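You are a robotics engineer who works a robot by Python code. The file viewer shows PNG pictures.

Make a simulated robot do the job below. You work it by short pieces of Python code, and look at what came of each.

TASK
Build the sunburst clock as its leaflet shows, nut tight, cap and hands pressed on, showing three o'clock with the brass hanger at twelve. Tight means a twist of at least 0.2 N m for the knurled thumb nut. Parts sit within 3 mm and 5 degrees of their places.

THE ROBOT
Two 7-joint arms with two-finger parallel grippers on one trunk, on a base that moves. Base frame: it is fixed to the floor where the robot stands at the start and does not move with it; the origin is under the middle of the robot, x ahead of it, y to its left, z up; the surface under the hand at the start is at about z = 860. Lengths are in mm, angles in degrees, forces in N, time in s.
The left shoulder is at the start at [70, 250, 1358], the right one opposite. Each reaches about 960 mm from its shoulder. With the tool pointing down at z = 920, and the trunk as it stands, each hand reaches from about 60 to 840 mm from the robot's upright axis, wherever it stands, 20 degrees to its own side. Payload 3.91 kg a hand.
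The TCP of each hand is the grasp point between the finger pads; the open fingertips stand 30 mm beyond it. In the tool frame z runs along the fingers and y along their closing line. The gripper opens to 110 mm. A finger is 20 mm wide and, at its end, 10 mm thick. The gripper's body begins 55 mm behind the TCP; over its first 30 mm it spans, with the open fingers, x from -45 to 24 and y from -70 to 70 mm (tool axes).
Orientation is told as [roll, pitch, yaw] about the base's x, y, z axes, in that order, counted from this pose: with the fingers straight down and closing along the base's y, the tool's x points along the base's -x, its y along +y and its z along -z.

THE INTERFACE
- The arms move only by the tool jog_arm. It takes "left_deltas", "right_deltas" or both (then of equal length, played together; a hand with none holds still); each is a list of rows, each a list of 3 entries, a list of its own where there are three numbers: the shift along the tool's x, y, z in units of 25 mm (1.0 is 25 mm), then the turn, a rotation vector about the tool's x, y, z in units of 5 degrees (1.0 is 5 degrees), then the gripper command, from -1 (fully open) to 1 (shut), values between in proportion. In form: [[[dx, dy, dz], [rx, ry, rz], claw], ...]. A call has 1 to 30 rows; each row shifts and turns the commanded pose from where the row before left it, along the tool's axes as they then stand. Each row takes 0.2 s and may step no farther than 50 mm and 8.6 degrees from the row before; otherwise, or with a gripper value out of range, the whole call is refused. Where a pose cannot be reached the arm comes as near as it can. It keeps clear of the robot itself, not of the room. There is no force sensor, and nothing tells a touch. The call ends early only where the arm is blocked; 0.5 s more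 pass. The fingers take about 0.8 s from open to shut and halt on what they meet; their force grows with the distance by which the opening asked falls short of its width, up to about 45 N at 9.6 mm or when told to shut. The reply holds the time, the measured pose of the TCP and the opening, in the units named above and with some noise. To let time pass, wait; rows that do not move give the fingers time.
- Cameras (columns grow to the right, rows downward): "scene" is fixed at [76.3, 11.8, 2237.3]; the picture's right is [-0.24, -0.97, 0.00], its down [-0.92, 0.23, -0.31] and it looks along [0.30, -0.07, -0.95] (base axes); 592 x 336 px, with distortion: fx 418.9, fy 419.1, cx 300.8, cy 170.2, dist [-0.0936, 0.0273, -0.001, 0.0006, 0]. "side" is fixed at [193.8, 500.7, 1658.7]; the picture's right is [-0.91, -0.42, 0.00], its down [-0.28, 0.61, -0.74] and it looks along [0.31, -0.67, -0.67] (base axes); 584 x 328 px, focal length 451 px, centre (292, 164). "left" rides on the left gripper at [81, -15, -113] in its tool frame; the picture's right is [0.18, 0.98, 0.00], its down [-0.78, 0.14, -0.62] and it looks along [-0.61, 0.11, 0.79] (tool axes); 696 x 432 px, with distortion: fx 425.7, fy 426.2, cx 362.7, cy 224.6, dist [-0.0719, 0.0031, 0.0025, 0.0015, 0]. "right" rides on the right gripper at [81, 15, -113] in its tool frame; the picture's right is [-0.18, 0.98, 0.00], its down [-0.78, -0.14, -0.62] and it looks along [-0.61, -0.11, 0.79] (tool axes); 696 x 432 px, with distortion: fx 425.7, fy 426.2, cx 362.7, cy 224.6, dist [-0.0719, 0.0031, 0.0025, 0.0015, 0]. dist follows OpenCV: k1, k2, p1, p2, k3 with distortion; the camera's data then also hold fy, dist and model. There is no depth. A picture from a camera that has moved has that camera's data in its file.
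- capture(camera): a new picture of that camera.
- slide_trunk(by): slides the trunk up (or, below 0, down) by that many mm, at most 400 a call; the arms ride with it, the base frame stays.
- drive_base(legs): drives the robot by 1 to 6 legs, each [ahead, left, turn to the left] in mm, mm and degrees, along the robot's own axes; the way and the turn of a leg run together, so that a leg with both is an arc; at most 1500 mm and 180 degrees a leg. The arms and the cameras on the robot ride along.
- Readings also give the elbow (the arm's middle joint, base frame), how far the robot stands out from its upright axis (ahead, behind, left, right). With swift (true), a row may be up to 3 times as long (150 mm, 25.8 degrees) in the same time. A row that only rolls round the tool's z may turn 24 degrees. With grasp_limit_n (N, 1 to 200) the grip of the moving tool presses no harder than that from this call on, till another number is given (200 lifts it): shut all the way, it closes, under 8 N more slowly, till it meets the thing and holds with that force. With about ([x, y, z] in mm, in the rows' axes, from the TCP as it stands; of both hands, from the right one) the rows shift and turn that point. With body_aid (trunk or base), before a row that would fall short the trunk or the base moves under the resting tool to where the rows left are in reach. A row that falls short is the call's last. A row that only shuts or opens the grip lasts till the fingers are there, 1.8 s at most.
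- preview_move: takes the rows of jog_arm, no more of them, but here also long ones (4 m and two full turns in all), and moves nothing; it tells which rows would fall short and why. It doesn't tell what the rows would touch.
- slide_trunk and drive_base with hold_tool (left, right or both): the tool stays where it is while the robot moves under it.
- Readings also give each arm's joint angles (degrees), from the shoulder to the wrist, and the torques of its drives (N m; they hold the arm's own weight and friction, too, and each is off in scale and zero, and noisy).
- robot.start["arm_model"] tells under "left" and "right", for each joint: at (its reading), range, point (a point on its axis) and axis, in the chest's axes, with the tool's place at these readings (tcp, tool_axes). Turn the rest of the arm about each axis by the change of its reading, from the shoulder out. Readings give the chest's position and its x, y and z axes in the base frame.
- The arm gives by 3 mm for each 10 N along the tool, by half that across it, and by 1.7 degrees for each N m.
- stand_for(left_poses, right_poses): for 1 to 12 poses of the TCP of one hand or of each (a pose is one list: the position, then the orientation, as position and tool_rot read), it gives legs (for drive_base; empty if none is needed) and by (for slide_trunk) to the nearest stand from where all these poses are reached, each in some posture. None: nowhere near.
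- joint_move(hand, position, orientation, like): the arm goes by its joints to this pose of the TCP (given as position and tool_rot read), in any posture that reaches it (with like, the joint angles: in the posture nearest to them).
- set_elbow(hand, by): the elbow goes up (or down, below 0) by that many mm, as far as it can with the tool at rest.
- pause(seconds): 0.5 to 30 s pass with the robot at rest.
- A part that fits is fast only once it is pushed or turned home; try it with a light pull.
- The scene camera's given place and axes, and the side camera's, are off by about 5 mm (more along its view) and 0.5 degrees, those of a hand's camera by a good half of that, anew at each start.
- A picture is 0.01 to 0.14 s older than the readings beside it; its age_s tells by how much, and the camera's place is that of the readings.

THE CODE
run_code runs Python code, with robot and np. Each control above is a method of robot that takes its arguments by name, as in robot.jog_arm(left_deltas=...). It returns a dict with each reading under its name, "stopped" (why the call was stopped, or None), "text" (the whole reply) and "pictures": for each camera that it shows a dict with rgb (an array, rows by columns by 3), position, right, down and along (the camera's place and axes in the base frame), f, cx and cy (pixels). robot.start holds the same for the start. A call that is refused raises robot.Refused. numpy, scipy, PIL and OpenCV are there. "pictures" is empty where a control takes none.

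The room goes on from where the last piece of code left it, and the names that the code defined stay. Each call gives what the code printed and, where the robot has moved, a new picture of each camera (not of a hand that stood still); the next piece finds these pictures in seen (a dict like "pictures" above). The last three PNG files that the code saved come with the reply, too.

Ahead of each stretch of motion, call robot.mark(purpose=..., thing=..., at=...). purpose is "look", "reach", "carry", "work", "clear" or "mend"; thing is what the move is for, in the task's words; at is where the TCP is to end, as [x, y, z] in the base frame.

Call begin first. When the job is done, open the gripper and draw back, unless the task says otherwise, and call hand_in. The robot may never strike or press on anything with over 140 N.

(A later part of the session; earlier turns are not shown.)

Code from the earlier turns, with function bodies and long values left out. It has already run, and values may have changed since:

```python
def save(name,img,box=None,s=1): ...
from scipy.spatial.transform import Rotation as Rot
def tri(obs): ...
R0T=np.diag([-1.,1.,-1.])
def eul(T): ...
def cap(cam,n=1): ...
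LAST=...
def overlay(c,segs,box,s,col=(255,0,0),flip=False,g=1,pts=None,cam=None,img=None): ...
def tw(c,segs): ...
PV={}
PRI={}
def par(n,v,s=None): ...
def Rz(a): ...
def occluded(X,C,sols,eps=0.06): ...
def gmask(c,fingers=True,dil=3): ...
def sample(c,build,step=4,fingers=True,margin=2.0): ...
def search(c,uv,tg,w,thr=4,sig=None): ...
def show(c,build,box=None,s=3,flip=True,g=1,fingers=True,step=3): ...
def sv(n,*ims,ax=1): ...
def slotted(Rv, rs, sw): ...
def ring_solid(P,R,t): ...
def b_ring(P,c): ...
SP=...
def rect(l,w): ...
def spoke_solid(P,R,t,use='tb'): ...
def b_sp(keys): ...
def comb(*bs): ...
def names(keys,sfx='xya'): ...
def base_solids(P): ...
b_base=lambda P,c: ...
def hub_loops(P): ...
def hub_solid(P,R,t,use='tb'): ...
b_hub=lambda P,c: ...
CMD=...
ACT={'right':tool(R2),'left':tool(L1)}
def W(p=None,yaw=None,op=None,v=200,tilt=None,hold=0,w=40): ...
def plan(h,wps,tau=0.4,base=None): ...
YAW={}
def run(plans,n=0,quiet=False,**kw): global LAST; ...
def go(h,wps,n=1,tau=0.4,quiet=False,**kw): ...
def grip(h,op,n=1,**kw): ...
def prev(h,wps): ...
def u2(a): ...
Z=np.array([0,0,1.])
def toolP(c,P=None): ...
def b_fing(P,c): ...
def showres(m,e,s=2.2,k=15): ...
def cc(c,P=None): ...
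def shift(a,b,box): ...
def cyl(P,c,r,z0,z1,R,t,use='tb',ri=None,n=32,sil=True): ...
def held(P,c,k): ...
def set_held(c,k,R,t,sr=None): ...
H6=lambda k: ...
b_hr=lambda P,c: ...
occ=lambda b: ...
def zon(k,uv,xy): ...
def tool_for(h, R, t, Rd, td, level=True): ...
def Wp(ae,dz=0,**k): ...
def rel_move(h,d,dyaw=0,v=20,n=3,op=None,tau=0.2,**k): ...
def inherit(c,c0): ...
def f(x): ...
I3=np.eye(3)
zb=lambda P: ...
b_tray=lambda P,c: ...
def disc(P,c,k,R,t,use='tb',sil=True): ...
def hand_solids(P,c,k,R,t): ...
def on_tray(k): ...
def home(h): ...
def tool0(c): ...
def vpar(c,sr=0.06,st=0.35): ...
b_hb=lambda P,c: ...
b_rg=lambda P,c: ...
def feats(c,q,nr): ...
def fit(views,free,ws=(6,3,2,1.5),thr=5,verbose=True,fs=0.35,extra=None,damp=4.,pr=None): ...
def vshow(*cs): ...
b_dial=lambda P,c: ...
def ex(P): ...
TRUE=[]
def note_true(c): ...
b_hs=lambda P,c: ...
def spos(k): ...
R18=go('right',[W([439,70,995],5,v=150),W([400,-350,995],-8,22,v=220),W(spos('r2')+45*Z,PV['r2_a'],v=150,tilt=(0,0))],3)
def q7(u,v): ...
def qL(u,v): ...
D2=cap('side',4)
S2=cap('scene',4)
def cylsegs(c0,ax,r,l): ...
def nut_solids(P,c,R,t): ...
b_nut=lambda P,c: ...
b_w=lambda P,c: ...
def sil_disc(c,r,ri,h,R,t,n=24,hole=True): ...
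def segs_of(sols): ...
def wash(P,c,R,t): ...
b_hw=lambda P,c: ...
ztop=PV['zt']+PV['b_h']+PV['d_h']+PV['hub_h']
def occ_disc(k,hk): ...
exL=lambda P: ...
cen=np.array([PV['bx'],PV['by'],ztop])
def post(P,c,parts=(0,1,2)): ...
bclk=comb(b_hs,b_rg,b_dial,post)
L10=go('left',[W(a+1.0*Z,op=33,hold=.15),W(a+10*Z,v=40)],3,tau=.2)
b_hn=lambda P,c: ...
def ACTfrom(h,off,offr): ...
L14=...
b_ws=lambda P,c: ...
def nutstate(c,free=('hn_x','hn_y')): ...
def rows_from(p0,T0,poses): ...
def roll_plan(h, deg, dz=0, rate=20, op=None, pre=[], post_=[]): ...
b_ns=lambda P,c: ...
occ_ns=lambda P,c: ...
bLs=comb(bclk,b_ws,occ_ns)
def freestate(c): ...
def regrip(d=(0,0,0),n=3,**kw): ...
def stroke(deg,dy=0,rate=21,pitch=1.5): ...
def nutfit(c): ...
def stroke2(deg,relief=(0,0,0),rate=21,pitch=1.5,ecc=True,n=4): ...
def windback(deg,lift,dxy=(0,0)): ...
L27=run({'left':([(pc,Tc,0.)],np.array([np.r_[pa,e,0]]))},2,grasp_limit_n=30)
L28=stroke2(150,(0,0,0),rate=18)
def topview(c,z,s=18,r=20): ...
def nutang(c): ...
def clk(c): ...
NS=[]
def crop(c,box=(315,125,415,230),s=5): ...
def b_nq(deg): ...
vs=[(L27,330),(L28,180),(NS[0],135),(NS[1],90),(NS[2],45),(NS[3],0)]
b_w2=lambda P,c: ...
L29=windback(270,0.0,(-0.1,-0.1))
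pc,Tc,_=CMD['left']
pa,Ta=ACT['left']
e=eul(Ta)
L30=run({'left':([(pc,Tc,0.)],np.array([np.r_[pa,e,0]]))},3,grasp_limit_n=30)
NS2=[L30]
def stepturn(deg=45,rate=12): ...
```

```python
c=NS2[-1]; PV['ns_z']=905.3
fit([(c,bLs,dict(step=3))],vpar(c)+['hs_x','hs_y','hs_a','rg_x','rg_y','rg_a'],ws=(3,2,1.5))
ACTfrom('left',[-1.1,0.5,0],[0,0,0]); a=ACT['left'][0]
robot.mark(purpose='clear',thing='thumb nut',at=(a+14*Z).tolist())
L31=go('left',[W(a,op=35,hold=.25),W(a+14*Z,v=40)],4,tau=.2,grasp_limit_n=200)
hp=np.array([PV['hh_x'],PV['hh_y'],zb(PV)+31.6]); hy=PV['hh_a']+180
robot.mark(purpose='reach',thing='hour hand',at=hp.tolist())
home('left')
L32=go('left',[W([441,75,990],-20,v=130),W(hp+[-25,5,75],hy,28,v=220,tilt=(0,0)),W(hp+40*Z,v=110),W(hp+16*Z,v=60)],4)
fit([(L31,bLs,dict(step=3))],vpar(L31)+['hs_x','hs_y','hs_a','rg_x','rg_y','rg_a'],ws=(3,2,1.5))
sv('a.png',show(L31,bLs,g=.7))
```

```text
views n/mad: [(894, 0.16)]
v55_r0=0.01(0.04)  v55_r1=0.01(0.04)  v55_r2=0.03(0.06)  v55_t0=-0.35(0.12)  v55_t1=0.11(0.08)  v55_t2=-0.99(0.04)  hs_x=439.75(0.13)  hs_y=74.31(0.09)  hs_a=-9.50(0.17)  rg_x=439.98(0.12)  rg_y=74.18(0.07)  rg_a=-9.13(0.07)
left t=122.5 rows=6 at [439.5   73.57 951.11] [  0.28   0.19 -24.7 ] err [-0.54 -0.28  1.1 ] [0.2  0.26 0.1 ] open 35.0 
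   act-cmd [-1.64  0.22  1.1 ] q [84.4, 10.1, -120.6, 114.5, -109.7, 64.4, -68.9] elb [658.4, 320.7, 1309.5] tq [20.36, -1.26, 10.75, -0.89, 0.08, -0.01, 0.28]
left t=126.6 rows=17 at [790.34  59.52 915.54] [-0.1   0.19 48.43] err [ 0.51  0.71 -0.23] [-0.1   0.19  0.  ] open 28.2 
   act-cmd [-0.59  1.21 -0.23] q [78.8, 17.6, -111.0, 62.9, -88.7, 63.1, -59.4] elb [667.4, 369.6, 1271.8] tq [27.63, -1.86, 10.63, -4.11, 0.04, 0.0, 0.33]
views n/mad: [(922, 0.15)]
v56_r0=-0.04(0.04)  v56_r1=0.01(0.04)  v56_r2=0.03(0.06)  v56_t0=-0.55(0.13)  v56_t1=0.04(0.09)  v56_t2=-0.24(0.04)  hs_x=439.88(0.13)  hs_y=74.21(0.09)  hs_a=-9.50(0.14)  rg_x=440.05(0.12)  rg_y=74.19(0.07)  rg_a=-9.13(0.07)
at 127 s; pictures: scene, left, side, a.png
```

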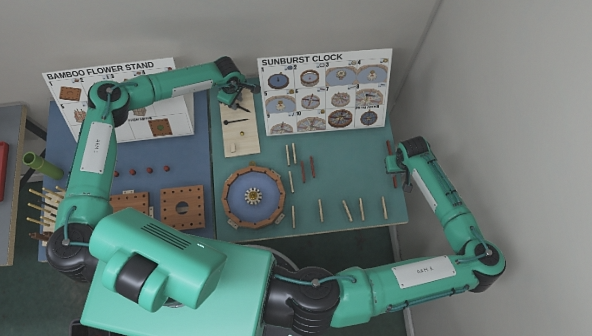

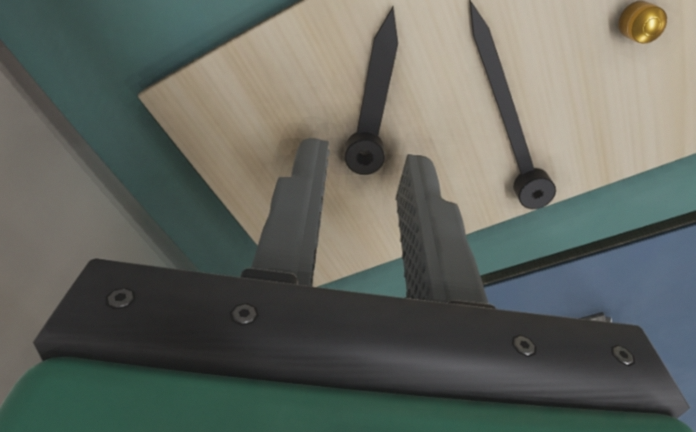

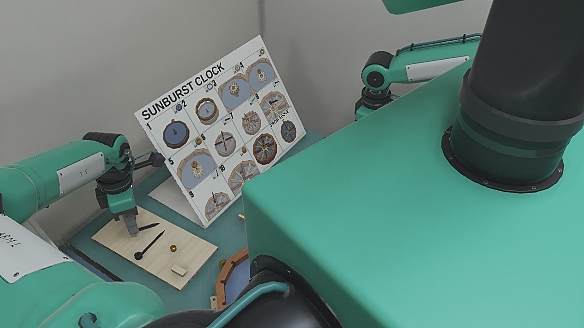

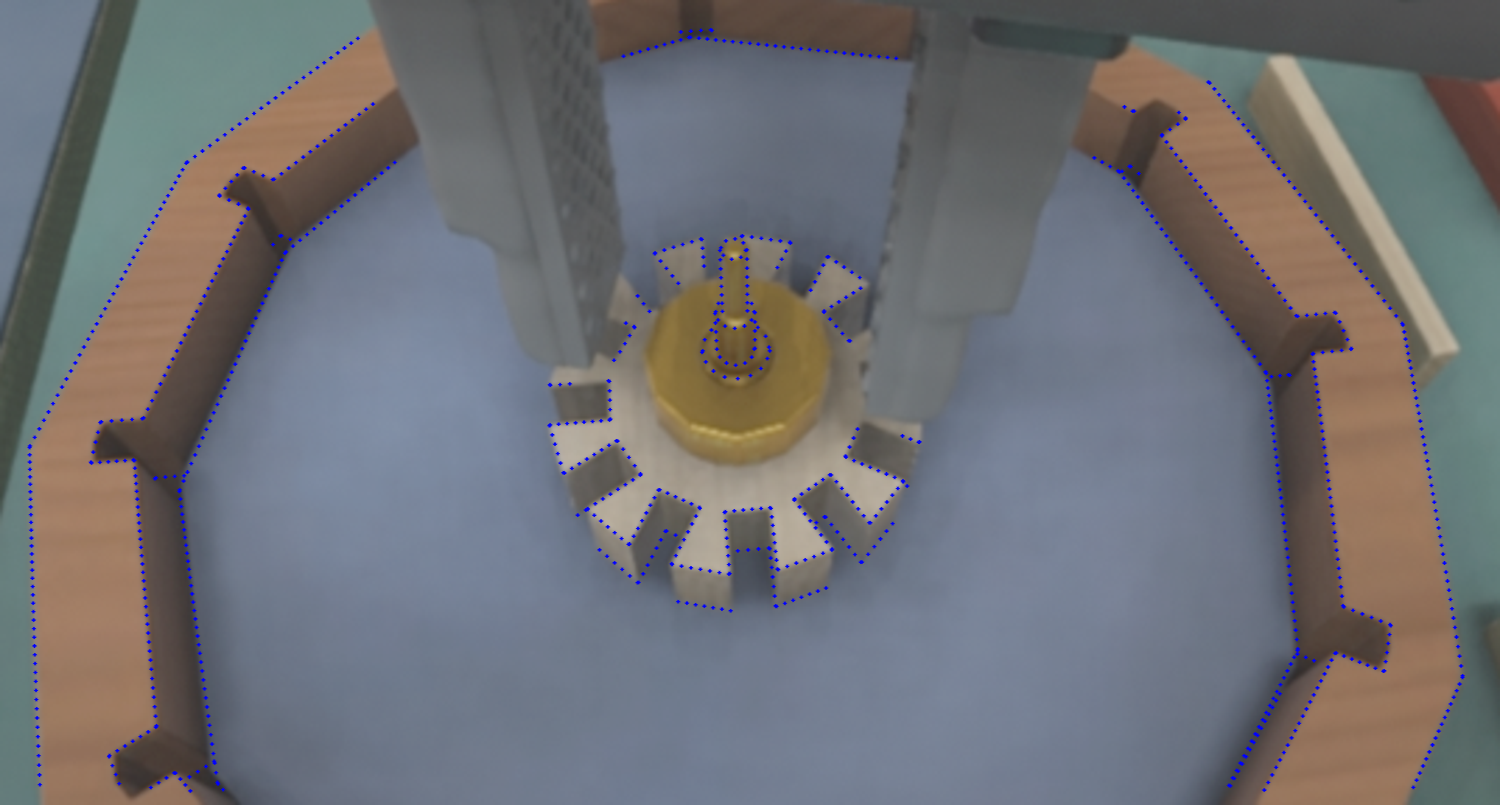

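```python
PV['ba']=-9.5
S3=cap('scene',6); D3=cap('side',6)
sv('a.png',overlay(S2,[],(205,35,305,150),7),overlay(S3,[],(205,35,305,150),7))
sv('b.png',overlay(D2,[],(90,95,250,250),4.8,g=.8),overlay(D3,[],(90,95,250,250),4.8,g=.8))
for nm,bs,bd in (('TL',(250,54,272,72),(128,100,160,130)),('TR',(378,42,398,62),(245,30,270,55)),('BL',(260,122,282,146),(196,212,225,238))):
    print(nm,shift(S2,S3,bs),shift(D2,D3,bd))
```

```text
Traceback (most recent call last):
  File "code82", line 7, in <module>
    print(nm,shift(S2,S3,bs),shift(D2,D3,bd))
                             ~~~~~^^^^^^^^^^
  File "code27", line 7, in shift
    return cv2.findTransformECC(A,Bq,np.eye(2,3,dtype=np.float32),cv2.MOTION_TRANSLATION,(3,100,1e-6),None,1)[1][:,2]
           ~~~~~~~~~~~~~~~~~~~~^^^^^^^^^^^^^^^^^^^^^^^^^^^^^^^^^^^^^^^^^^^^^^^^^^^^^^^^^^^^^^^^^^^^^^^^^^^^^^
cv2.error: OpenCV(4.12.0) /io/opencv/modules/video/src/ecc.cpp:589: error: (-7:Iterations do not converge) The algorithm stopped before its convergence. The correlation is going to be minimized. Images may be uncorrelated or non-overlapped in function 'findTransformECC'
at 127 s; pictures: a.png, b.png
```

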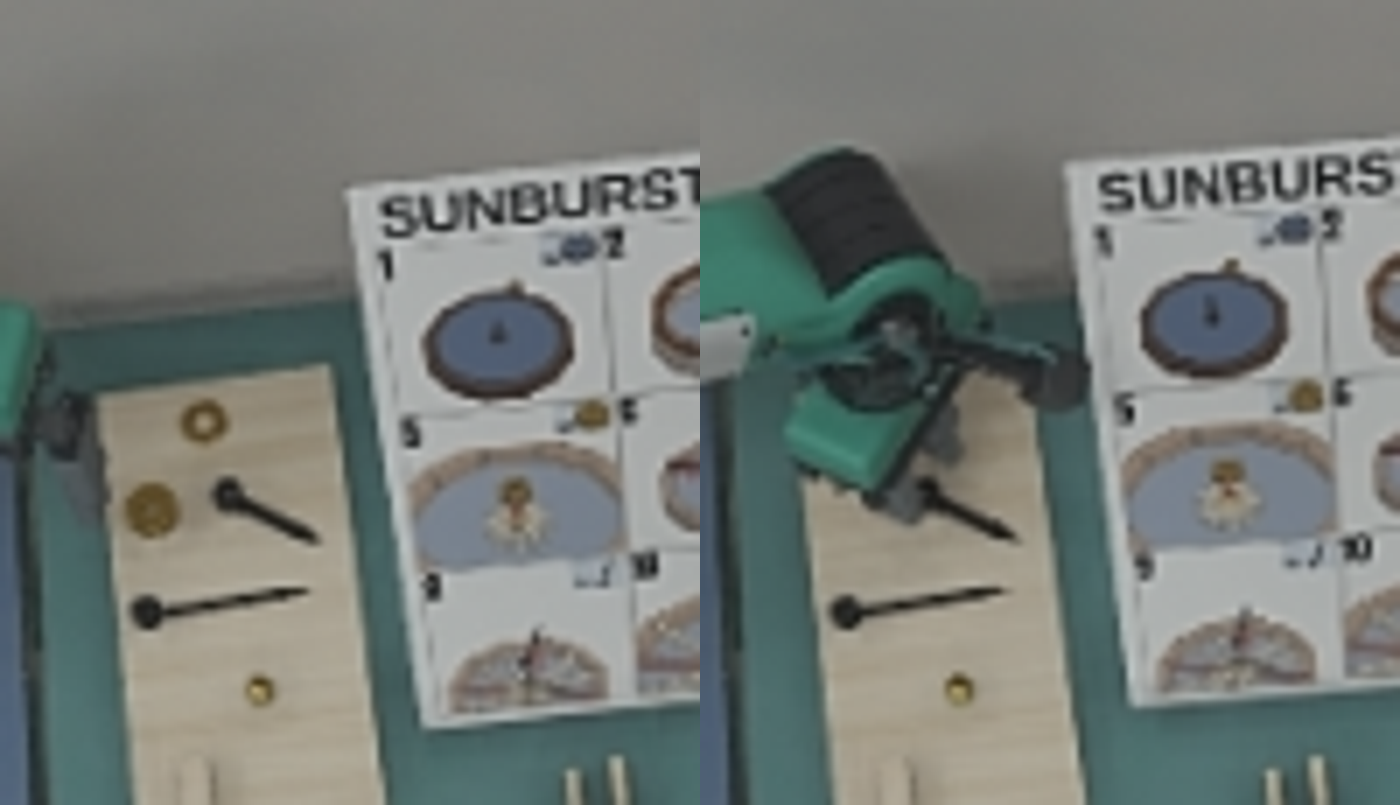

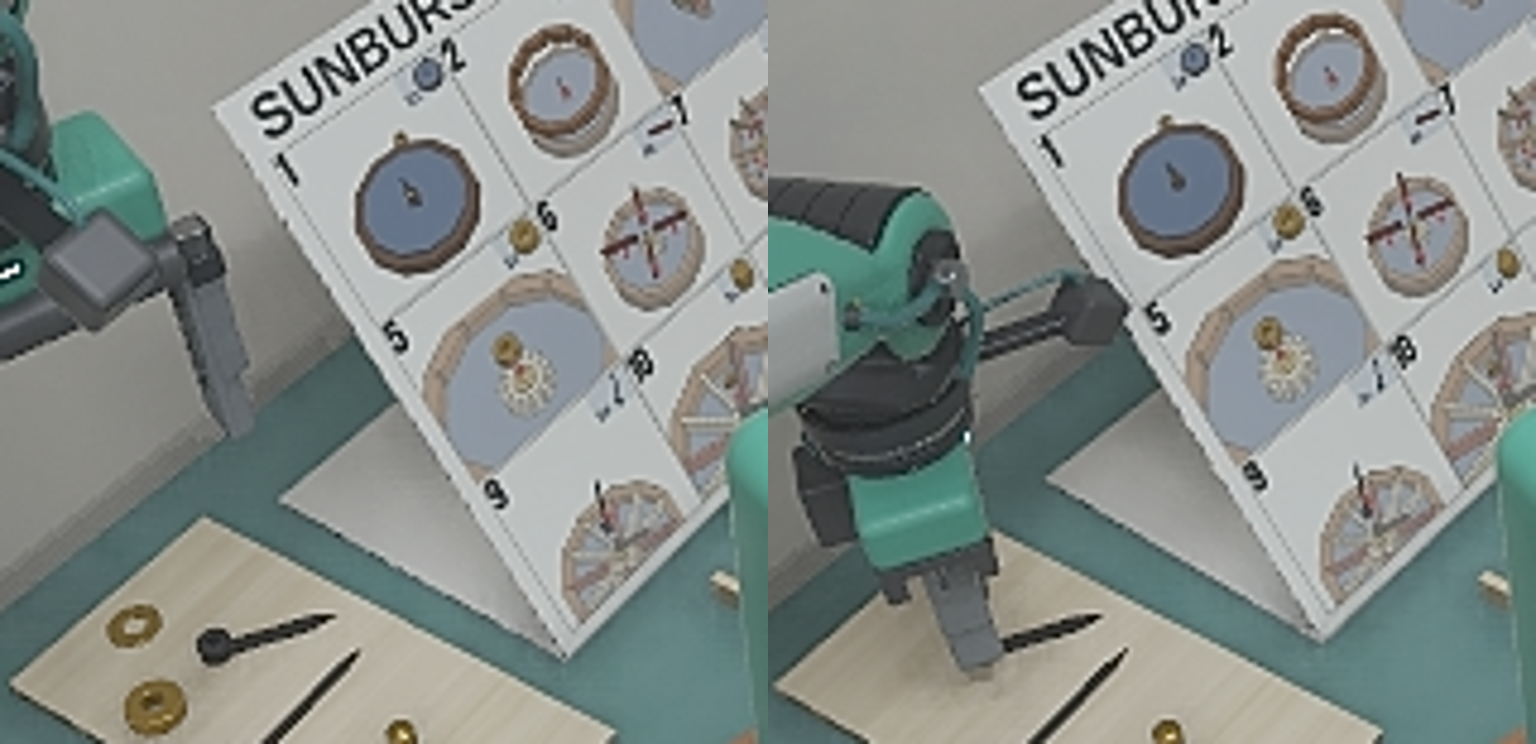

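```python
def q5(u,v,x0,y0,s): return np.array([x0+(u+.5)/s-.5,y0+(v+.5)/s-.5])
print('TL',tri([(cc(S2),q5(346,188,205,35,7)),(cc(D2),q5(211,106,90,95,4.8))])[0],tri([(cc(S3),q5(364,161,205,35,7)),(cc(D3),q5(978-768,90,90,95,4.8))])[0])
print('BL',tri([(cc(S2),q5(423,729,205,35,7)),(cc(D2),q5(566,660,90,95,4.8))])[0],tri([(cc(S3),q5(432,709,205,35,7)),(cc(D3),q5(1321-768,645,90,95,4.8))])[0])
b_tr2=comb(b_tray,*[on_tray(k) for k in ('hh','mh','c')])
fit([(L32,b_tr2,dict(step=3))],vpar(L32),ws=(5,3,2,1.5),verbose=False); note_true(L32)
robot.mark(purpose='mend',thing='leaflet',at=ACT['left'][0].tolist())
L33=go('left',[W(ACT['left'][0],30,26)],4)
S4=cap('scene',4)
print('leaflet shift since',shift(S3,S4,(275,60,380,130)))
fit([(L33,b_tr2,dict(step=3))],vpar(L33),ws=(5,3,2,1.5)); note_true(L33)
```

```text
TL [ 788.34  -30.   1125.39] [ 799.85  -40.98 1123.37]
BL [640.56 -10.03 862.85] [651.8  -16.74 860.3 ]
true-cmd [-0.9   0.14 -0.22] [-0.06  0.24 -0.09]
left t=127.9 rows=5 at [789.64  58.46 916.05] [ 0.28 -0.09 30.38] err [-0.39 -0.    0.5 ] [ 0.34 -0.33  0.38] open 26.7 
   act-cmd [-1.29  0.14  0.28] q [78.8, 17.5, -110.8, 62.7, -89.0, 63.8, -77.2] elb [668.0, 373.5, 1275.0] tq [27.74, -0.85, 10.67, -3.84, 0.15, 0.01, 0.27]
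leaflet shift since [ 0. -0.]
views n/mad: [(478, 0.14)]
v58_r0=0.01(0.05)  v58_r1=0.04(0.05)  v58_r2=-0.08(0.04)  v58_t0=-0.10(0.05)  v58_t1=-0.26(0.09)  v58_t2=0.44(0.09)
true-cmd [-1.39 -0.12  0.72] [ 0.31 -0.06  0.21]
at 128 s; pictures: scene, left, side
```

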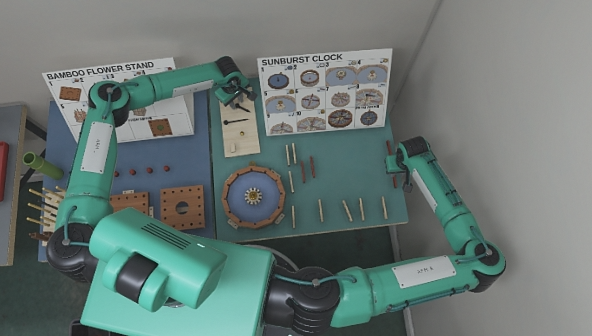

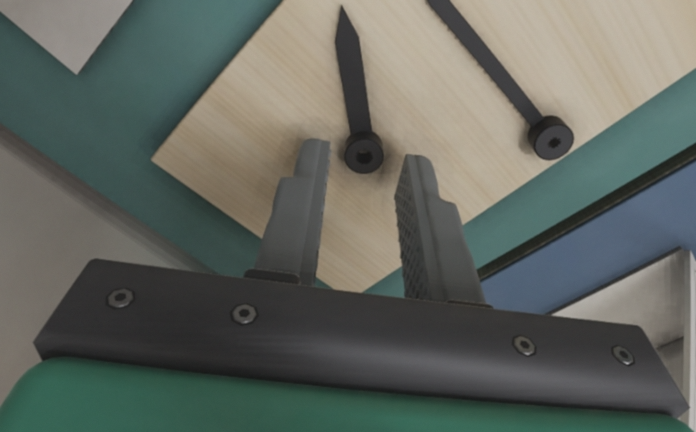

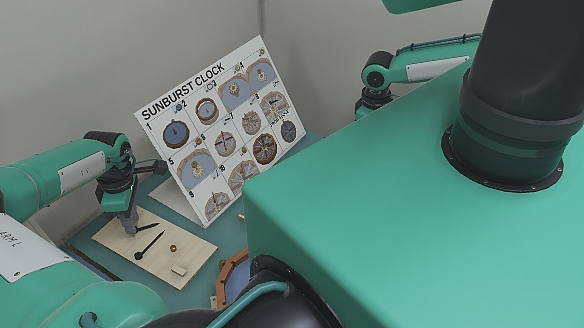

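```python
PV['ns_z']=905.3; PV['ns_a']=0
zd=PV['zt']+PV['b_h']+PV['d_h']
PLACED={}
def b_placed(use=''):
    return lambda P,c:[spoke_solid(P,Rz(P[k+'_a']),[P[k+'_x'],P[k+'_y'],zd],use=use) for k in PLACED]
def grow(s,m=.6):
    L=s['loops'][0]; return dict(s,use='',loops=[L+np.sign(L)*m],z1=s['z1']+m*.5)
b_hsp=lambda P,c:[spoke_solid(P,*held(P,c,'hs1'),use='tb')]
occ_hsp=lambda P,c:[grow(s) for s in b_hsp(P,c)]
occ_pl=lambda P,c:[grow(s) for s in b_placed()(P,c)]
occ_nut=lambda P,c:[dict(s,use='') for s in cyl(P,c,P['n_R']+.8,0,P['n_h']+2,I3,[P['bx'],P['by'],ztop],'',sil=False)+post(P,c)[2::2] if 'loops' in s]
b_dial2=lambda P,c:[dict(base_solids(P)[1],use='t')]
bR0=comb(b_hs,b_rg,b_dial2,occ_nut,occ_pl); bR=comb(bR0,occ_hsp)
def slot(hour):
    k=-(hour%12); A=np.array([PV['hs_x'],PV['hs_y'],0])+23.5*u2(PV['hs_a']+30*k); Bq=np.array([PV['rg_x'],PV['rg_y'],0])+92.5*u2(PV['rg_a']+30*k)
    d=(Bq-A)/np.linalg.norm(Bq-A); ang=np.degrees(np.arctan2(d[1],d[0]))
    c0=((A+d*(PV['hub_rs']-23.5))+(Bq+d*(PV['ring_rs']-92.5)))/2; c0[2]=zd
    return c0,(ang+75)%180-75,d
ONTABLE=set(SP)
def spoke_grip(k,c):
    # c: picture at the grasp pose, fingers still open
    others=[j for j in ONTABLE if j!=k]
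    vpar(c); fit([(c,b_sp([k]),dict(step=3,margin=1.5))],names([k]),ws=(6,3,2,1.5),verbose=False)
    a,T=toolP(c); v=(T@R0T).T@(np.array([PV[k+'_x'],PV[k+'_y'],PV['zt']])-a); print('  ray in tool frame',v,'angle',round(PV[k+'_a']-eul(T)[2],2)); 
    if abs(v[1])>3 or abs(v[0])>4 or not 30.5<-v[2]<37: raise Exception('ray not where expected')
    c2=grip('right',0,3); inherit(c2,c)
    set_held(c2,'hs1',Rz(eul(toolP(c2)[1])[2]),[PV[k+'_x'],PV[k+'_y'],PV['zt']]); PV['hs1_y']=0; PV['hs1_z']=v[2]
    M,es=fit([(c2,b_hsp,dict(step=3,margin=1.5))],['hs1_x','hs1_y','hs1_rz'],ws=(3,2,1.5))
    if not 2.5<c2['open']<7: raise Exception('bad grip')
    ONTABLE.discard(k); return c2
def seg_dist(p,q,c):
    d=(q-p)[:2]; t=np.clip((c-p)[:2]@d/(d@d),0,1); return np.linalg.norm((p-c)[:2]+t*d)
def spoke_carry(hour,thing):
    c0,ang,d=slot(hour); ACTfrom('right',OFFC,[0,0,0]); a=ACT['right'][0]
    tg=c0-Rz(ang)@np.array([PV['hs1_x'],PV['hs1_y'],PV['hs1_z']]); yw=ang-PV['hs1_rz']; tilt=(0,0)
    robot.mark(purpose='carry',thing=thing,at=tg.tolist())
    zc=987 if seg_dist(a,tg,cen)<56 else 962
    u=(tg-a)*[1,1,0]; L=np.linalg.norm(u); u/=L
    return go('right',[W(a+24*Z,v=90),W(np.r_[(a+u*min(60,L/3))[:2],zc],YAW['right']+(yw-YAW['right'])*.25,v=180),W(np.r_[(tg-u*6)[:2],zc],yw,v=210,tilt=tilt,w=41),W(tg+30*Z,v=90),W(tg+19.5*Z,v=45)],3)
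def spoke_err(c,hour,free=('hs1_x','hs1_y','hs1_rz'),ws=(5,3,2,1.5),v=True):
    M,es=fit([(c,bR,dict(step=3))],vpar(c),ws=ws,verbose=False); m1=(len(es[0]),np.median(np.abs(es[0]))); note_true(c)
    M,es=fit([(c,b_hsp,dict(step=3,margin=1.5))],list(free),ws=(2,1.5),verbose=False); m2=(len(es[0]),np.median(np.abs(es[0])))
    R,t=held(PV,c,'hs1'); c0,ang,d=slot(hour); e=Rot.from_matrix(R).as_euler('xyz',degrees=True); da=(e[2]-ang+90)%180-90; dv=t-c0; n=np.array([-d[1],d[0],0])
    print('  fit n/mad %d %.2f | %d %.2f | hand x %.2f y %.2f rz %.2f | radial %.2f side %.2f height %.2f angle %.2f tilt %.2f %.2f'%(*m1,*m2,PV['hs1_x'],PV['hs1_y'],PV['hs1_rz'],dv@d,dv@n,dv[2],da,e[0],e[1]))
    return dv,da,dv@d,dv@n,max(m1[1],m2[1]*.6)
OFFC=np.array([1.6,-0.4,1.0])
robot.mark(purpose='reach',thing='red ray',at=spos('r2').tolist())
fit([(R18,b_sp(['r2']),dict(step=3,margin=1.5))],names(['r2']),ws=(3,2,1.5)); ACT['right']=tool0(R18)
c=go('right',[W(spos('r2'),PV['r2_a'],18,v=70,tilt=(0,0))],3)
c2=spoke_grip('r2',c)
c3=spoke_carry(12,'red ray'); r_=spoke_err(c3,12)
sv('a.png',show(c2,b_hsp,(290,20,440,260),4)); sv('b.png',show(c3,comb(bR0,b_hsp)))
```

```text
views n/mad: [(129, 0.27)]
r2_x=394.74(0.14)  r2_y=-403.62(0.06)  r2_a=-9.17(0.15)
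right t=129.5 rows=6 at [ 394.16 -405.3   894.04] [-0.18 -0.26 -9.26] err [-0.57 -1.69 -0.25] [-0.18 -0.26 -0.09] open 18.2 
   act-cmd [-0.61 -1.49  0.32] q [55.3, 64.8, -84.2, 90.2, 73.9, -64.2, 12.3] elb [56.2, -398.4, 1249.9] tq [14.86, 6.2, 7.27, 2.11, 0.11, -0.13, 0.07]
  ray in tool frame [  0.14   1.22 -33.75] angle 0.43
right t=130.0 rows=1 at [ 393.55 -403.81  894.44] [-0.06 -0.24 -9.26] err [-0.61  1.49  0.4 ] [0.12 0.02 0.01] open 4.6 
   act-cmd [-1.23 -0.    0.73] q [55.4, 64.8, -84.1, 90.3, 74.0, -64.3, 12.4] elb [56.2, -398.4, 1249.9] tq [15.24, 7.17, 7.64, 2.23, 0.07, -0.24, 0.01]
views n/mad: [(58, 0.19)]
hs1_x=0.26(0.12)  hs1_y=0.23(0.24)  hs1_rz=0.27(0.54)
right t=134.5 rows=18 at [494.73  64.43 940.02] [ 0.21 -0.16 -9.3 ] err [-1.52 -0.41 -0.87] [ 0.21 -0.16 -0.03] open 4.6 
   act-cmd [ 0.08 -0.81  0.13] q [56.5, 20.2, -89.3, 108.1, 56.4, -89.2, 71.9] elb [304.0, -252.9, 1146.2] tq [18.71, -1.96, 6.99, 6.06, 0.12, -0.19, 0.03]
true-cmd [-0.03 -1.73  0.94] [ 0.31 -0.17 -0.08]
  fit n/mad 857 0.15 | 63 0.16 | hand x 0.33 y 0.07 rz -0.19 | radial -1.23 side -1.55 height 19.44 angle -0.54 tilt 0.36 0.07
at 135 s; pictures: scene, right, side, a.png, b.png
```

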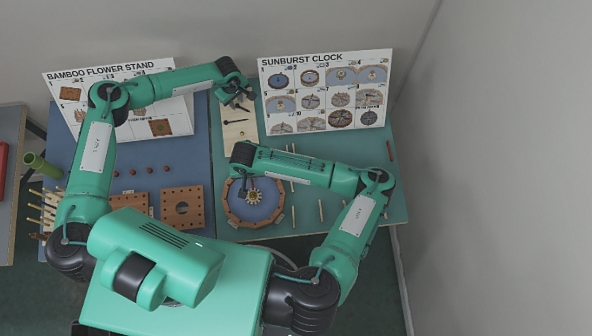

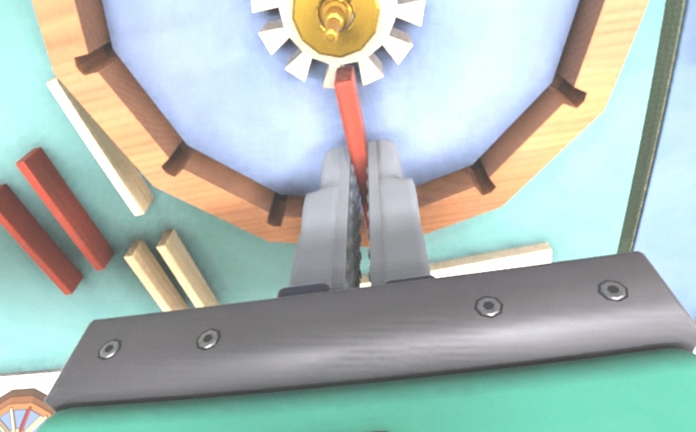

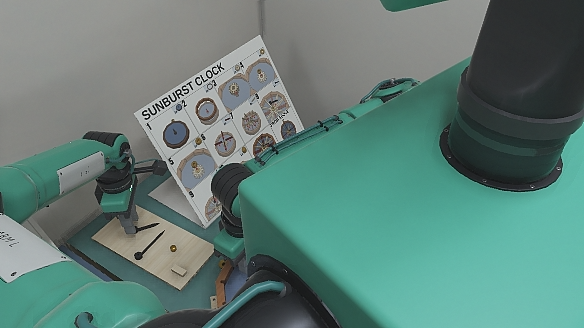

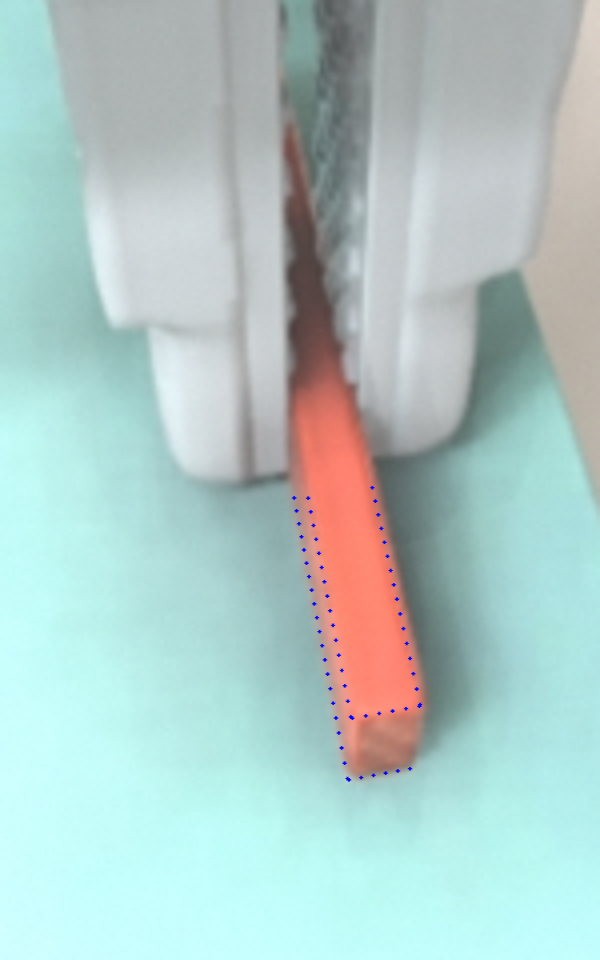

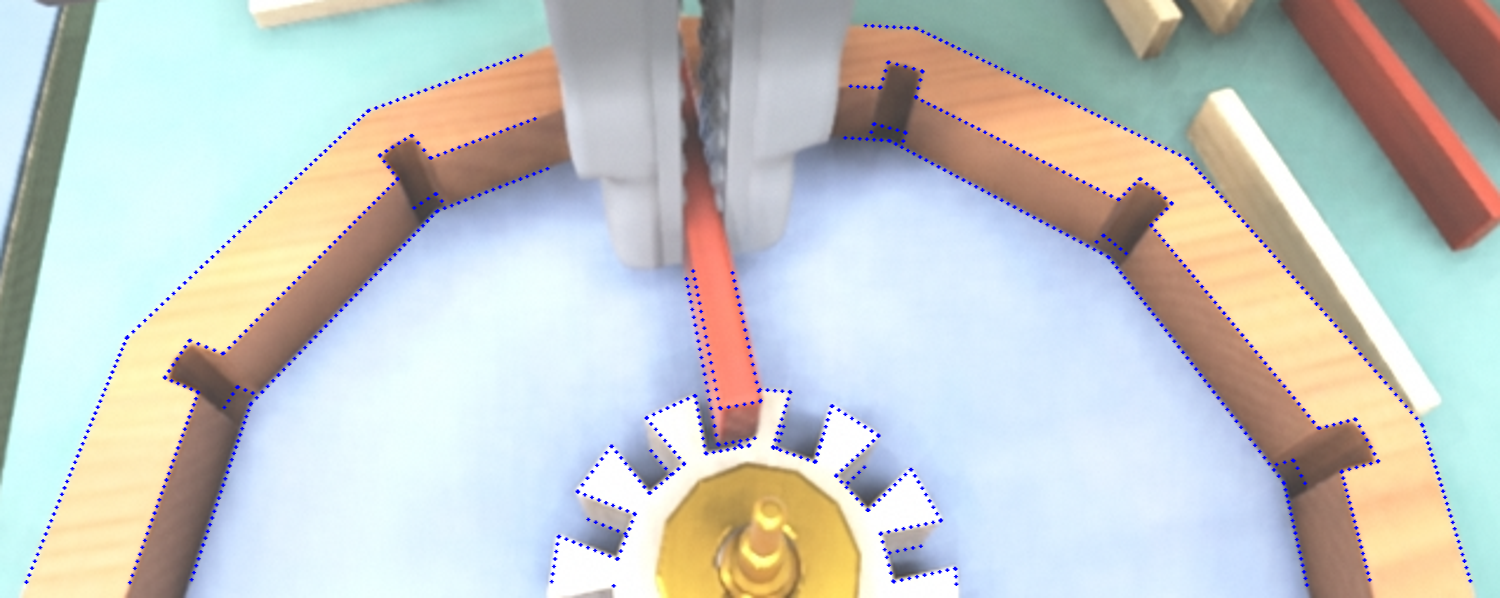

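```python
def setpri(): PRI['hs1_rz']=(-0.2,0.12); PRI['hs1_y']=(0.03,0.12)
setpri()
dv,da,*_=spoke_err(c3,12,ws=(1.5,))
c4=rel_move('right',np.r_[-dv[:2],17.4-dv[2]],-da,v=8,n=3,tau=.4)
dv,da,*_=spoke_err(c4,12)
```

```text
true-cmd [-0.03 -1.73  0.94] [ 0.3  -0.17 -0.08]
  fit n/mad 857 0.16 | 63 0.19 | hand x 0.33 y 0.05 rz -0.21 | radial -1.23 side -1.57 height 19.44 angle -0.56 tilt 0.36 0.07
right t=135.6 rows=4 at [495.7   66.44 937.82] [ 0.17 -0.11 -8.83] err [-0.38  1.57 -0.96] [-0.13  0.06 -0.03] open 4.6 
   act-cmd [-0.41 -0.16 -0.02] q [56.4, 19.7, -89.4, 107.5, 56.3, -89.0, 71.4] elb [304.0, -251.8, 1148.2] tq [18.03, -2.4, 6.95, 5.58, -0.06, -0.15, 0.12]
true-cmd [ 0.26 -0.57  0.66] [ 0.27 -0.12 -0.14]
  fit n/mad 861 0.17 | 59 0.29 | hand x 0.37 y 0.04 rz -0.20 | radial 0.12 side 1.16 height 17.12 angle -0.04 tilt 0.33 0.12
at 136 s; pictures: scene, side
```

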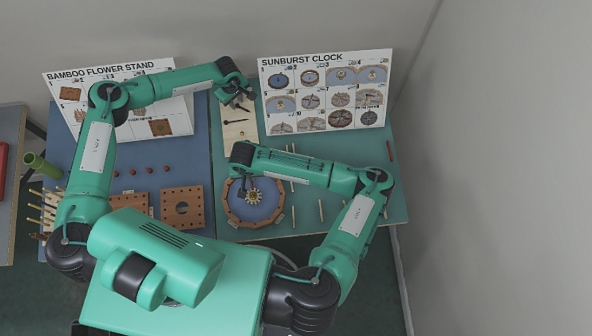

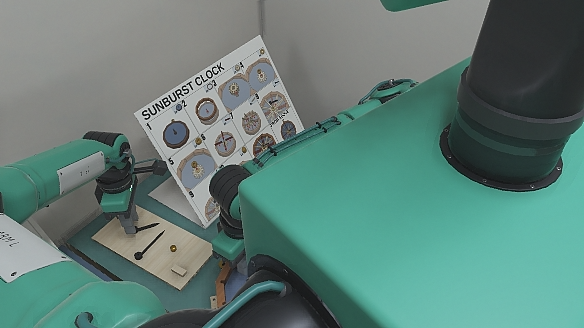

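```python
def enter(dv,da,g=0.75,h=13.0,n=3):
    a,T=ACT['right']; e=eul(T); e[2]+=360*round((YAW['right']-e[2])/360); d=-g*dv[:2]
    return go('right',[W(a+np.r_[d,min(0,17.2-dv[2])],e[2]-da,v=7),W(a+np.r_[d,h-dv[2]],v=12)],n,tau=.3)
c5=enter(dv,0); dv,da,*_=spoke_err(c5,12)
sv('b.png',show(c5,comb(bR0,b_hsp),(250,0,450,150),6))
```

```text
right t=136.8 rows=4 at [496.97  65.39 935.09] [ 0.22 -0.02 -8.87] err [0.82 0.2  0.71] [-0.05  0.1  -0.02] open 4.6 
   act-cmd [ 1.08 -0.37  1.36] q [56.2, 19.9, -89.5, 107.2, 56.3, -88.7, 71.1] elb [306.3, -253.8, 1143.8] tq [17.32, -2.27, 6.8, 5.25, 0.0, -0.38, -0.01]
true-cmd [ 0.43 -1.02  1.99] [ 0.32  0.01 -0.2 ]
  fit n/mad 880 0.17 | 62 0.28 | hand x 0.33 y 0.01 rz -0.18 | radial 0.15 side -0.13 height 14.33 angle -0.09 tilt 0.38 0.24
at 137 s; pictures: scene, side, b.png
```

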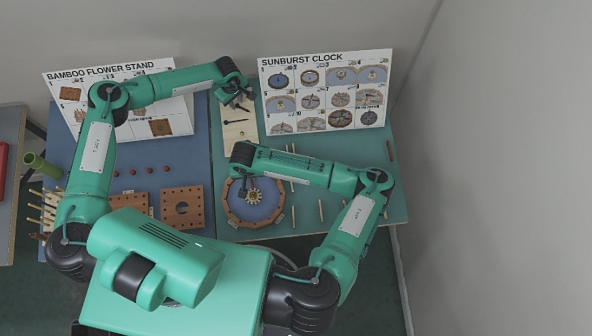

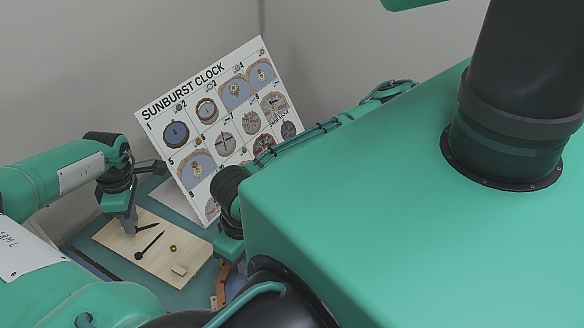

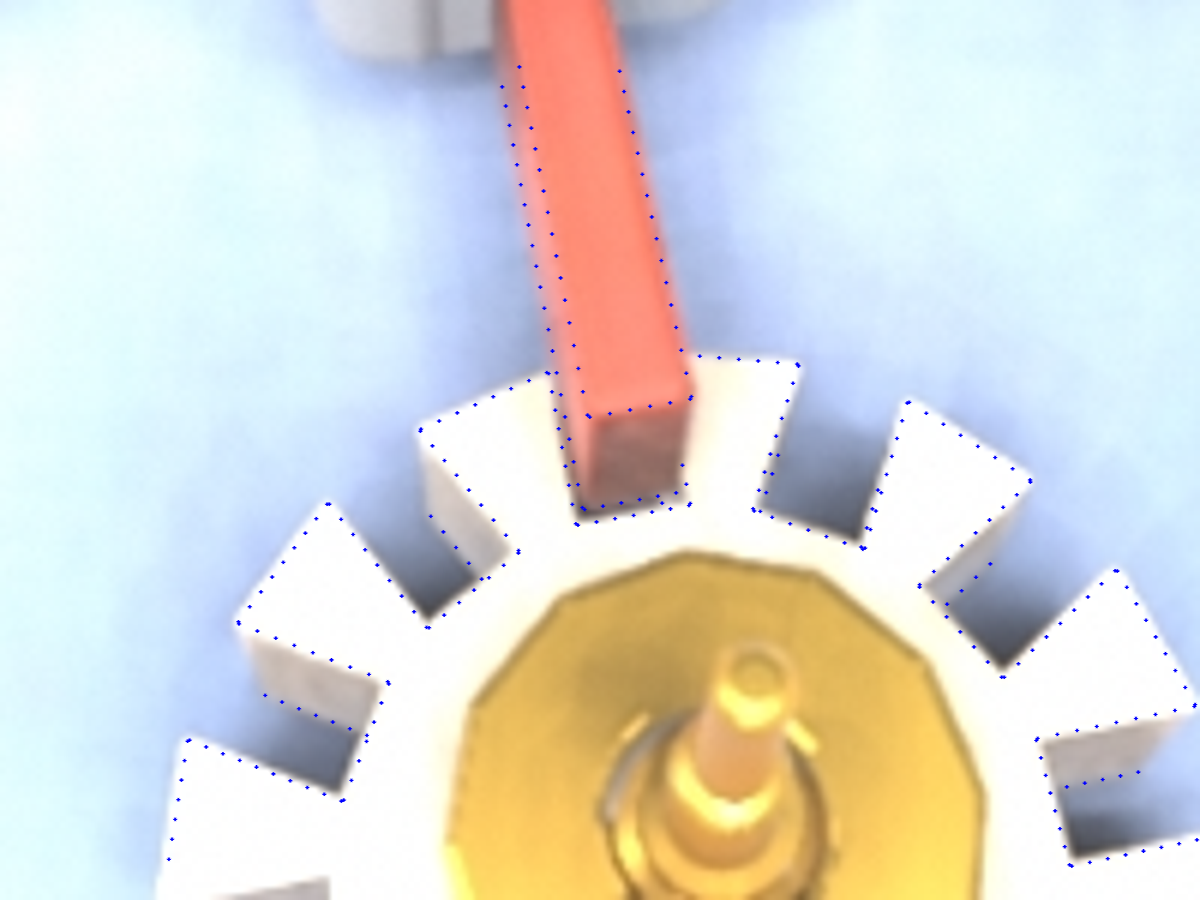

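```python
def seat_(dv,n=3):
    return rel_move('right',np.r_[-0.5*dv[:2],-dv[2]-1.0],v=28,n=n,tau=.3)
c6=seat_(dv); dv,da,*_=spoke_err(c6,12)
sv('b.png',show(c6,comb(bR0,b_hsp),(250,0,450,260),4))
```

```text
right t=138.0 rows=5 at [495.34  65.22 920.83] [ 0.2  -0.34 -8.89] err [-0.91  0.42  0.45] [-0.12 -0.35  0.02] open 4.6 
   act-cmd [-0.48 -0.61  2.44] q [55.2, 19.7, -90.2, 106.1, 54.8, -87.4, 70.7] elb [302.0, -249.7, 1136.6] tq [16.66, -2.32, 6.03, 5.02, 0.1, -0.05, 0.03]
true-cmd [-0.2  -0.67  2.83] [ 0.3  -0.25 -0.21]
  fit n/mad 973 0.16 | 53 0.48 | hand x -0.14 y 0.04 rz -0.21 | radial -0.91 side 0.20 height -0.16 angle -0.13 tilt 0.35 -0.01
at 138 s; pictures: scene, right, side, b.png
```

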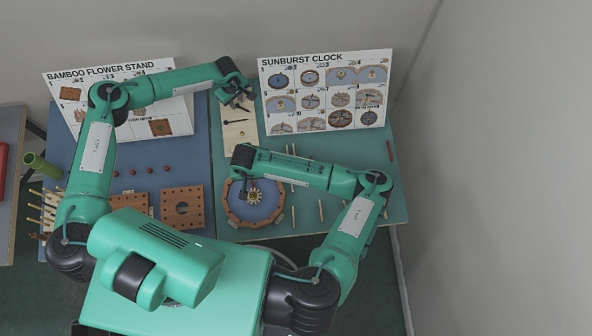

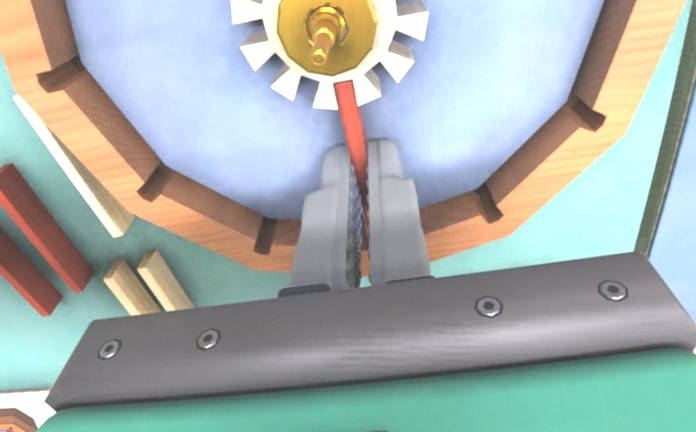

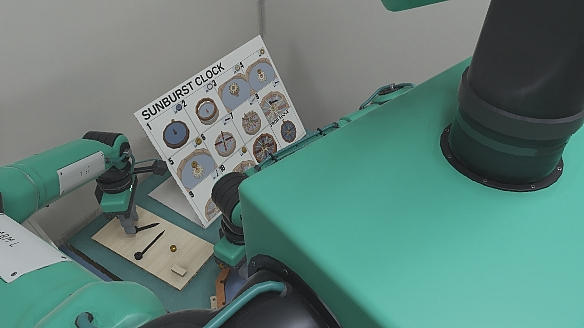

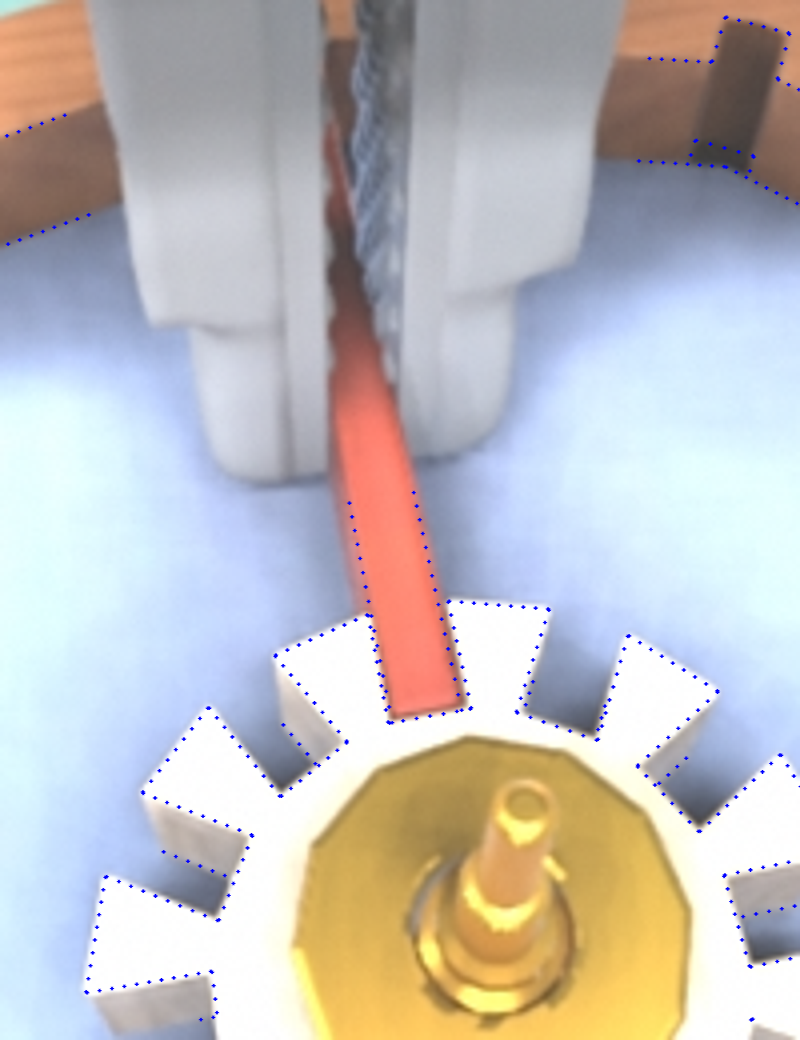

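```python
def spoke_release(k,c,thing):
    R,t=held(PV,c,'hs1'); par(k+'_x',t[0]);par(k+'_y',t[1]);par(k+'_a',Rot.from_matrix(R).as_euler('xyz',degrees=True)[2]); PLACED[k]=1
    ACTfrom('right',OFFC,[0.2,-0.1,-0.1]); a=ACT['right'][0]
    robot.mark(purpose='clear',thing=thing,at=(a+16*Z).tolist())
    return go('right',[W(a+1.0*Z,op=14,hold=.25),W(a+16*Z,v=60)],2,tau=.2,quiet=True)
OFFP=np.array([-0.4,-0.6,0.5])
def spoke_reach(k,thing,op=18,hover=None):
    ACTfrom('right',OFFP,[0,0,0]); a=ACT['right'][0]; g=spos(k); yw=PV[k+'_a']+0.2
    robot.mark(purpose='reach',thing=thing,at=g.tolist())
    zc=983 if seg_dist(a,g,cen)<38 else 958
    u=(g-a)*[1,1,0]; L=np.linalg.norm(u); u/=L
    wps=[W(np.r_[(a+u*(8 if zc>960 else 20))[:2],zc],YAW['right']+(yw-YAW['right'])*.1,v=130),W(np.r_[(g-u*8)[:2],max(zc-20,950) if seg_dist(a+u*L*.3,g,cen)>60 else zc],yw,op,v=220,tilt=(0,0),w=41),W(g+28*Z,v=100)]
    wps+=[W(g+hover*Z,v=50)] if hover else [W(g,v=60)]
    return go('right',wps,3)
HIST=[]
def spoke_insert(c,hour):
    setpri(); dv,da,rad,side,q=spoke_err(c,hour); HIST.append((hour,TRUE[-1][3]-TRUE[-1][1]))
    for it in range(4):
        if q>0.45: raise Exception('poor fit')
        if abs(side)<0.85 and abs(rad)<1.2 and abs(da)<0.6: break
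        c=rel_move('right',np.r_[-0.72*dv[:2],min(0,17.6-dv[2])],-da,v=8,n=3,tau=.4,quiet=True); dv,da,rad,side,q=spoke_err(c,hour)
    else: raise Exception('no alignment')
    c=enter(dv,da if abs(da)>.25 else 0,g=0.7,h=12.6); dv,da,rad,side,q=spoke_err(c,hour,free=('hs1_y','hs1_rz'))
    if dv[2]>14.7 or abs(side)>0.8: print('NOT ENTERED'); return c,False
    c=seat_(dv); dv,da,rad,side,q=spoke_err(c,hour,free=('hs1_y','hs1_rz'))
    return c,dv[2]<0.7
OFFC=np.array([0.7,-0.9,1.0])
cr=spoke_release('r2',c6,'red ray')
c=spoke_reach('r1','red ray'); c2=spoke_grip('r1',c); setpri()
PV['hs1_rz']=-0.2; PV['hs1_y']=0.03
c3=spoke_carry(9,'red ray'); cl,ok=spoke_insert(c3,9); print(ok)
sv('a.png',show(c3,comb(bR0,b_hsp))); save('b.png',cr['rgb'][::-1,::-1],(150,150,550,432),3)
```

```text
right t=144.3 rows=18 at [ 490.62 -417.29  894.2 ] [ 0.17  0.15 -5.79] err [ 1.77  2.38 -0.08] [ 0.17  0.15 -0.38] open 17.8 
   act-cmd [1.37 1.78 0.42] q [58.5, 51.4, -81.1, 73.0, 75.6, -69.1, 3.2] elb [143.1, -380.8, 1224.9] tq [19.78, 5.24, 7.42, 2.14, -0.06, -0.33, 0.06]
  ray in tool frame [ -2.1   -2.04 -33.92] angle 0.55
right t=144.8 rows=1 at [ 490.33 -417.98  894.42] [ 0.2   0.12 -5.29] err [-0.29 -0.69  0.21] [ 0.02 -0.03  0.5 ] open 4.6 
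   act-cmd [1.08 1.09 0.63] q [58.6, 51.4, -81.1, 73.0, 75.7, -69.2, 2.7] elb [143.1, -380.8, 1224.9] tq [19.39, 4.78, 7.27, 2.25, 0.06, -0.21, 0.01]
views n/mad: [(68, 0.59)]
hs1_x=-1.81(0.13)  hs1_y=0.07(0.08)  hs1_rz=-0.21(0.11)
right t=149.9 rows=21 at [449.79 133.39 941.32] [ 0.23 -0.3  80.64] err [0.34 0.83 0.26] [ 0.23 -0.3  -0.42] open 4.6 
   act-cmd [ 1.04 -0.07  1.26] q [60.4, 13.0, -98.8, 112.1, 57.5, -87.3, -3.9] elb [344.9, -220.5, 1159.8] tq [16.83, -2.74, 6.82, 5.36, 0.05, -0.2, 0.03]
true-cmd [ 1.29 -0.43  2.13] [ 0.23 -0.32 -0.39]
  fit n/mad 800 0.19 | 68 0.34 | hand x -1.65 y 0.03 rz -0.18 | radial 0.90 side -0.37 height 20.63 angle -0.37 tilt 0.04 -0.44
right t=151.3 rows=6 at [448.87 131.78 933.15] [-0.08 -0.16 81.15] err [-0.81 -0.66 -1.01] [-0.32  0.16  0.11] open 4.6 
   act-cmd [ 0.48 -1.09  1.13] q [59.9, 13.1, -99.5, 111.6, 56.3, -86.5, -4.5] elb [343.2, -220.1, 1158.1] tq [17.4, -2.93, 6.94, 5.25, -0.18, -0.22, 0.02]
true-cmd [ 1.03 -0.95  1.33] [-0.08 -0.19 -0.31]
  fit n/mad 857 0.21 | 64 0.40 | hand x -1.65 y 0.04 rz -0.19 | radial -0.36 side -0.12 height 11.80 angle 0.08 tilt -0.27 -0.32
right t=152.3 rows=4 at [448.78 132.09 921.64] [-0.15  0.01 81.04] err [-0.61 -0.01  1.08] [-0.07  0.21 -0.08] open 4.6 
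   act-cmd [ 0.41 -0.96  2.41] q [59.1, 12.9, -100.2, 110.4, 55.3, -85.8, -4.8] elb [339.5, -218.2, 1151.4] tq [15.71, -3.0, 5.86, 4.44, -0.19, 0.67, -0.08]
true-cmd [ 1.13 -0.77  3.09] [-0.11 -0.02 -0.35]
  fit n/mad 910 0.18 | 62 0.58 | hand x -1.65 y -0.06 rz -0.15 | radial -0.09 side -0.24 height 0.76 angle 0.07 tilt -0.31 -0.14
False
at 152 s; pictures: scene, right, side, a.png, b.png
```

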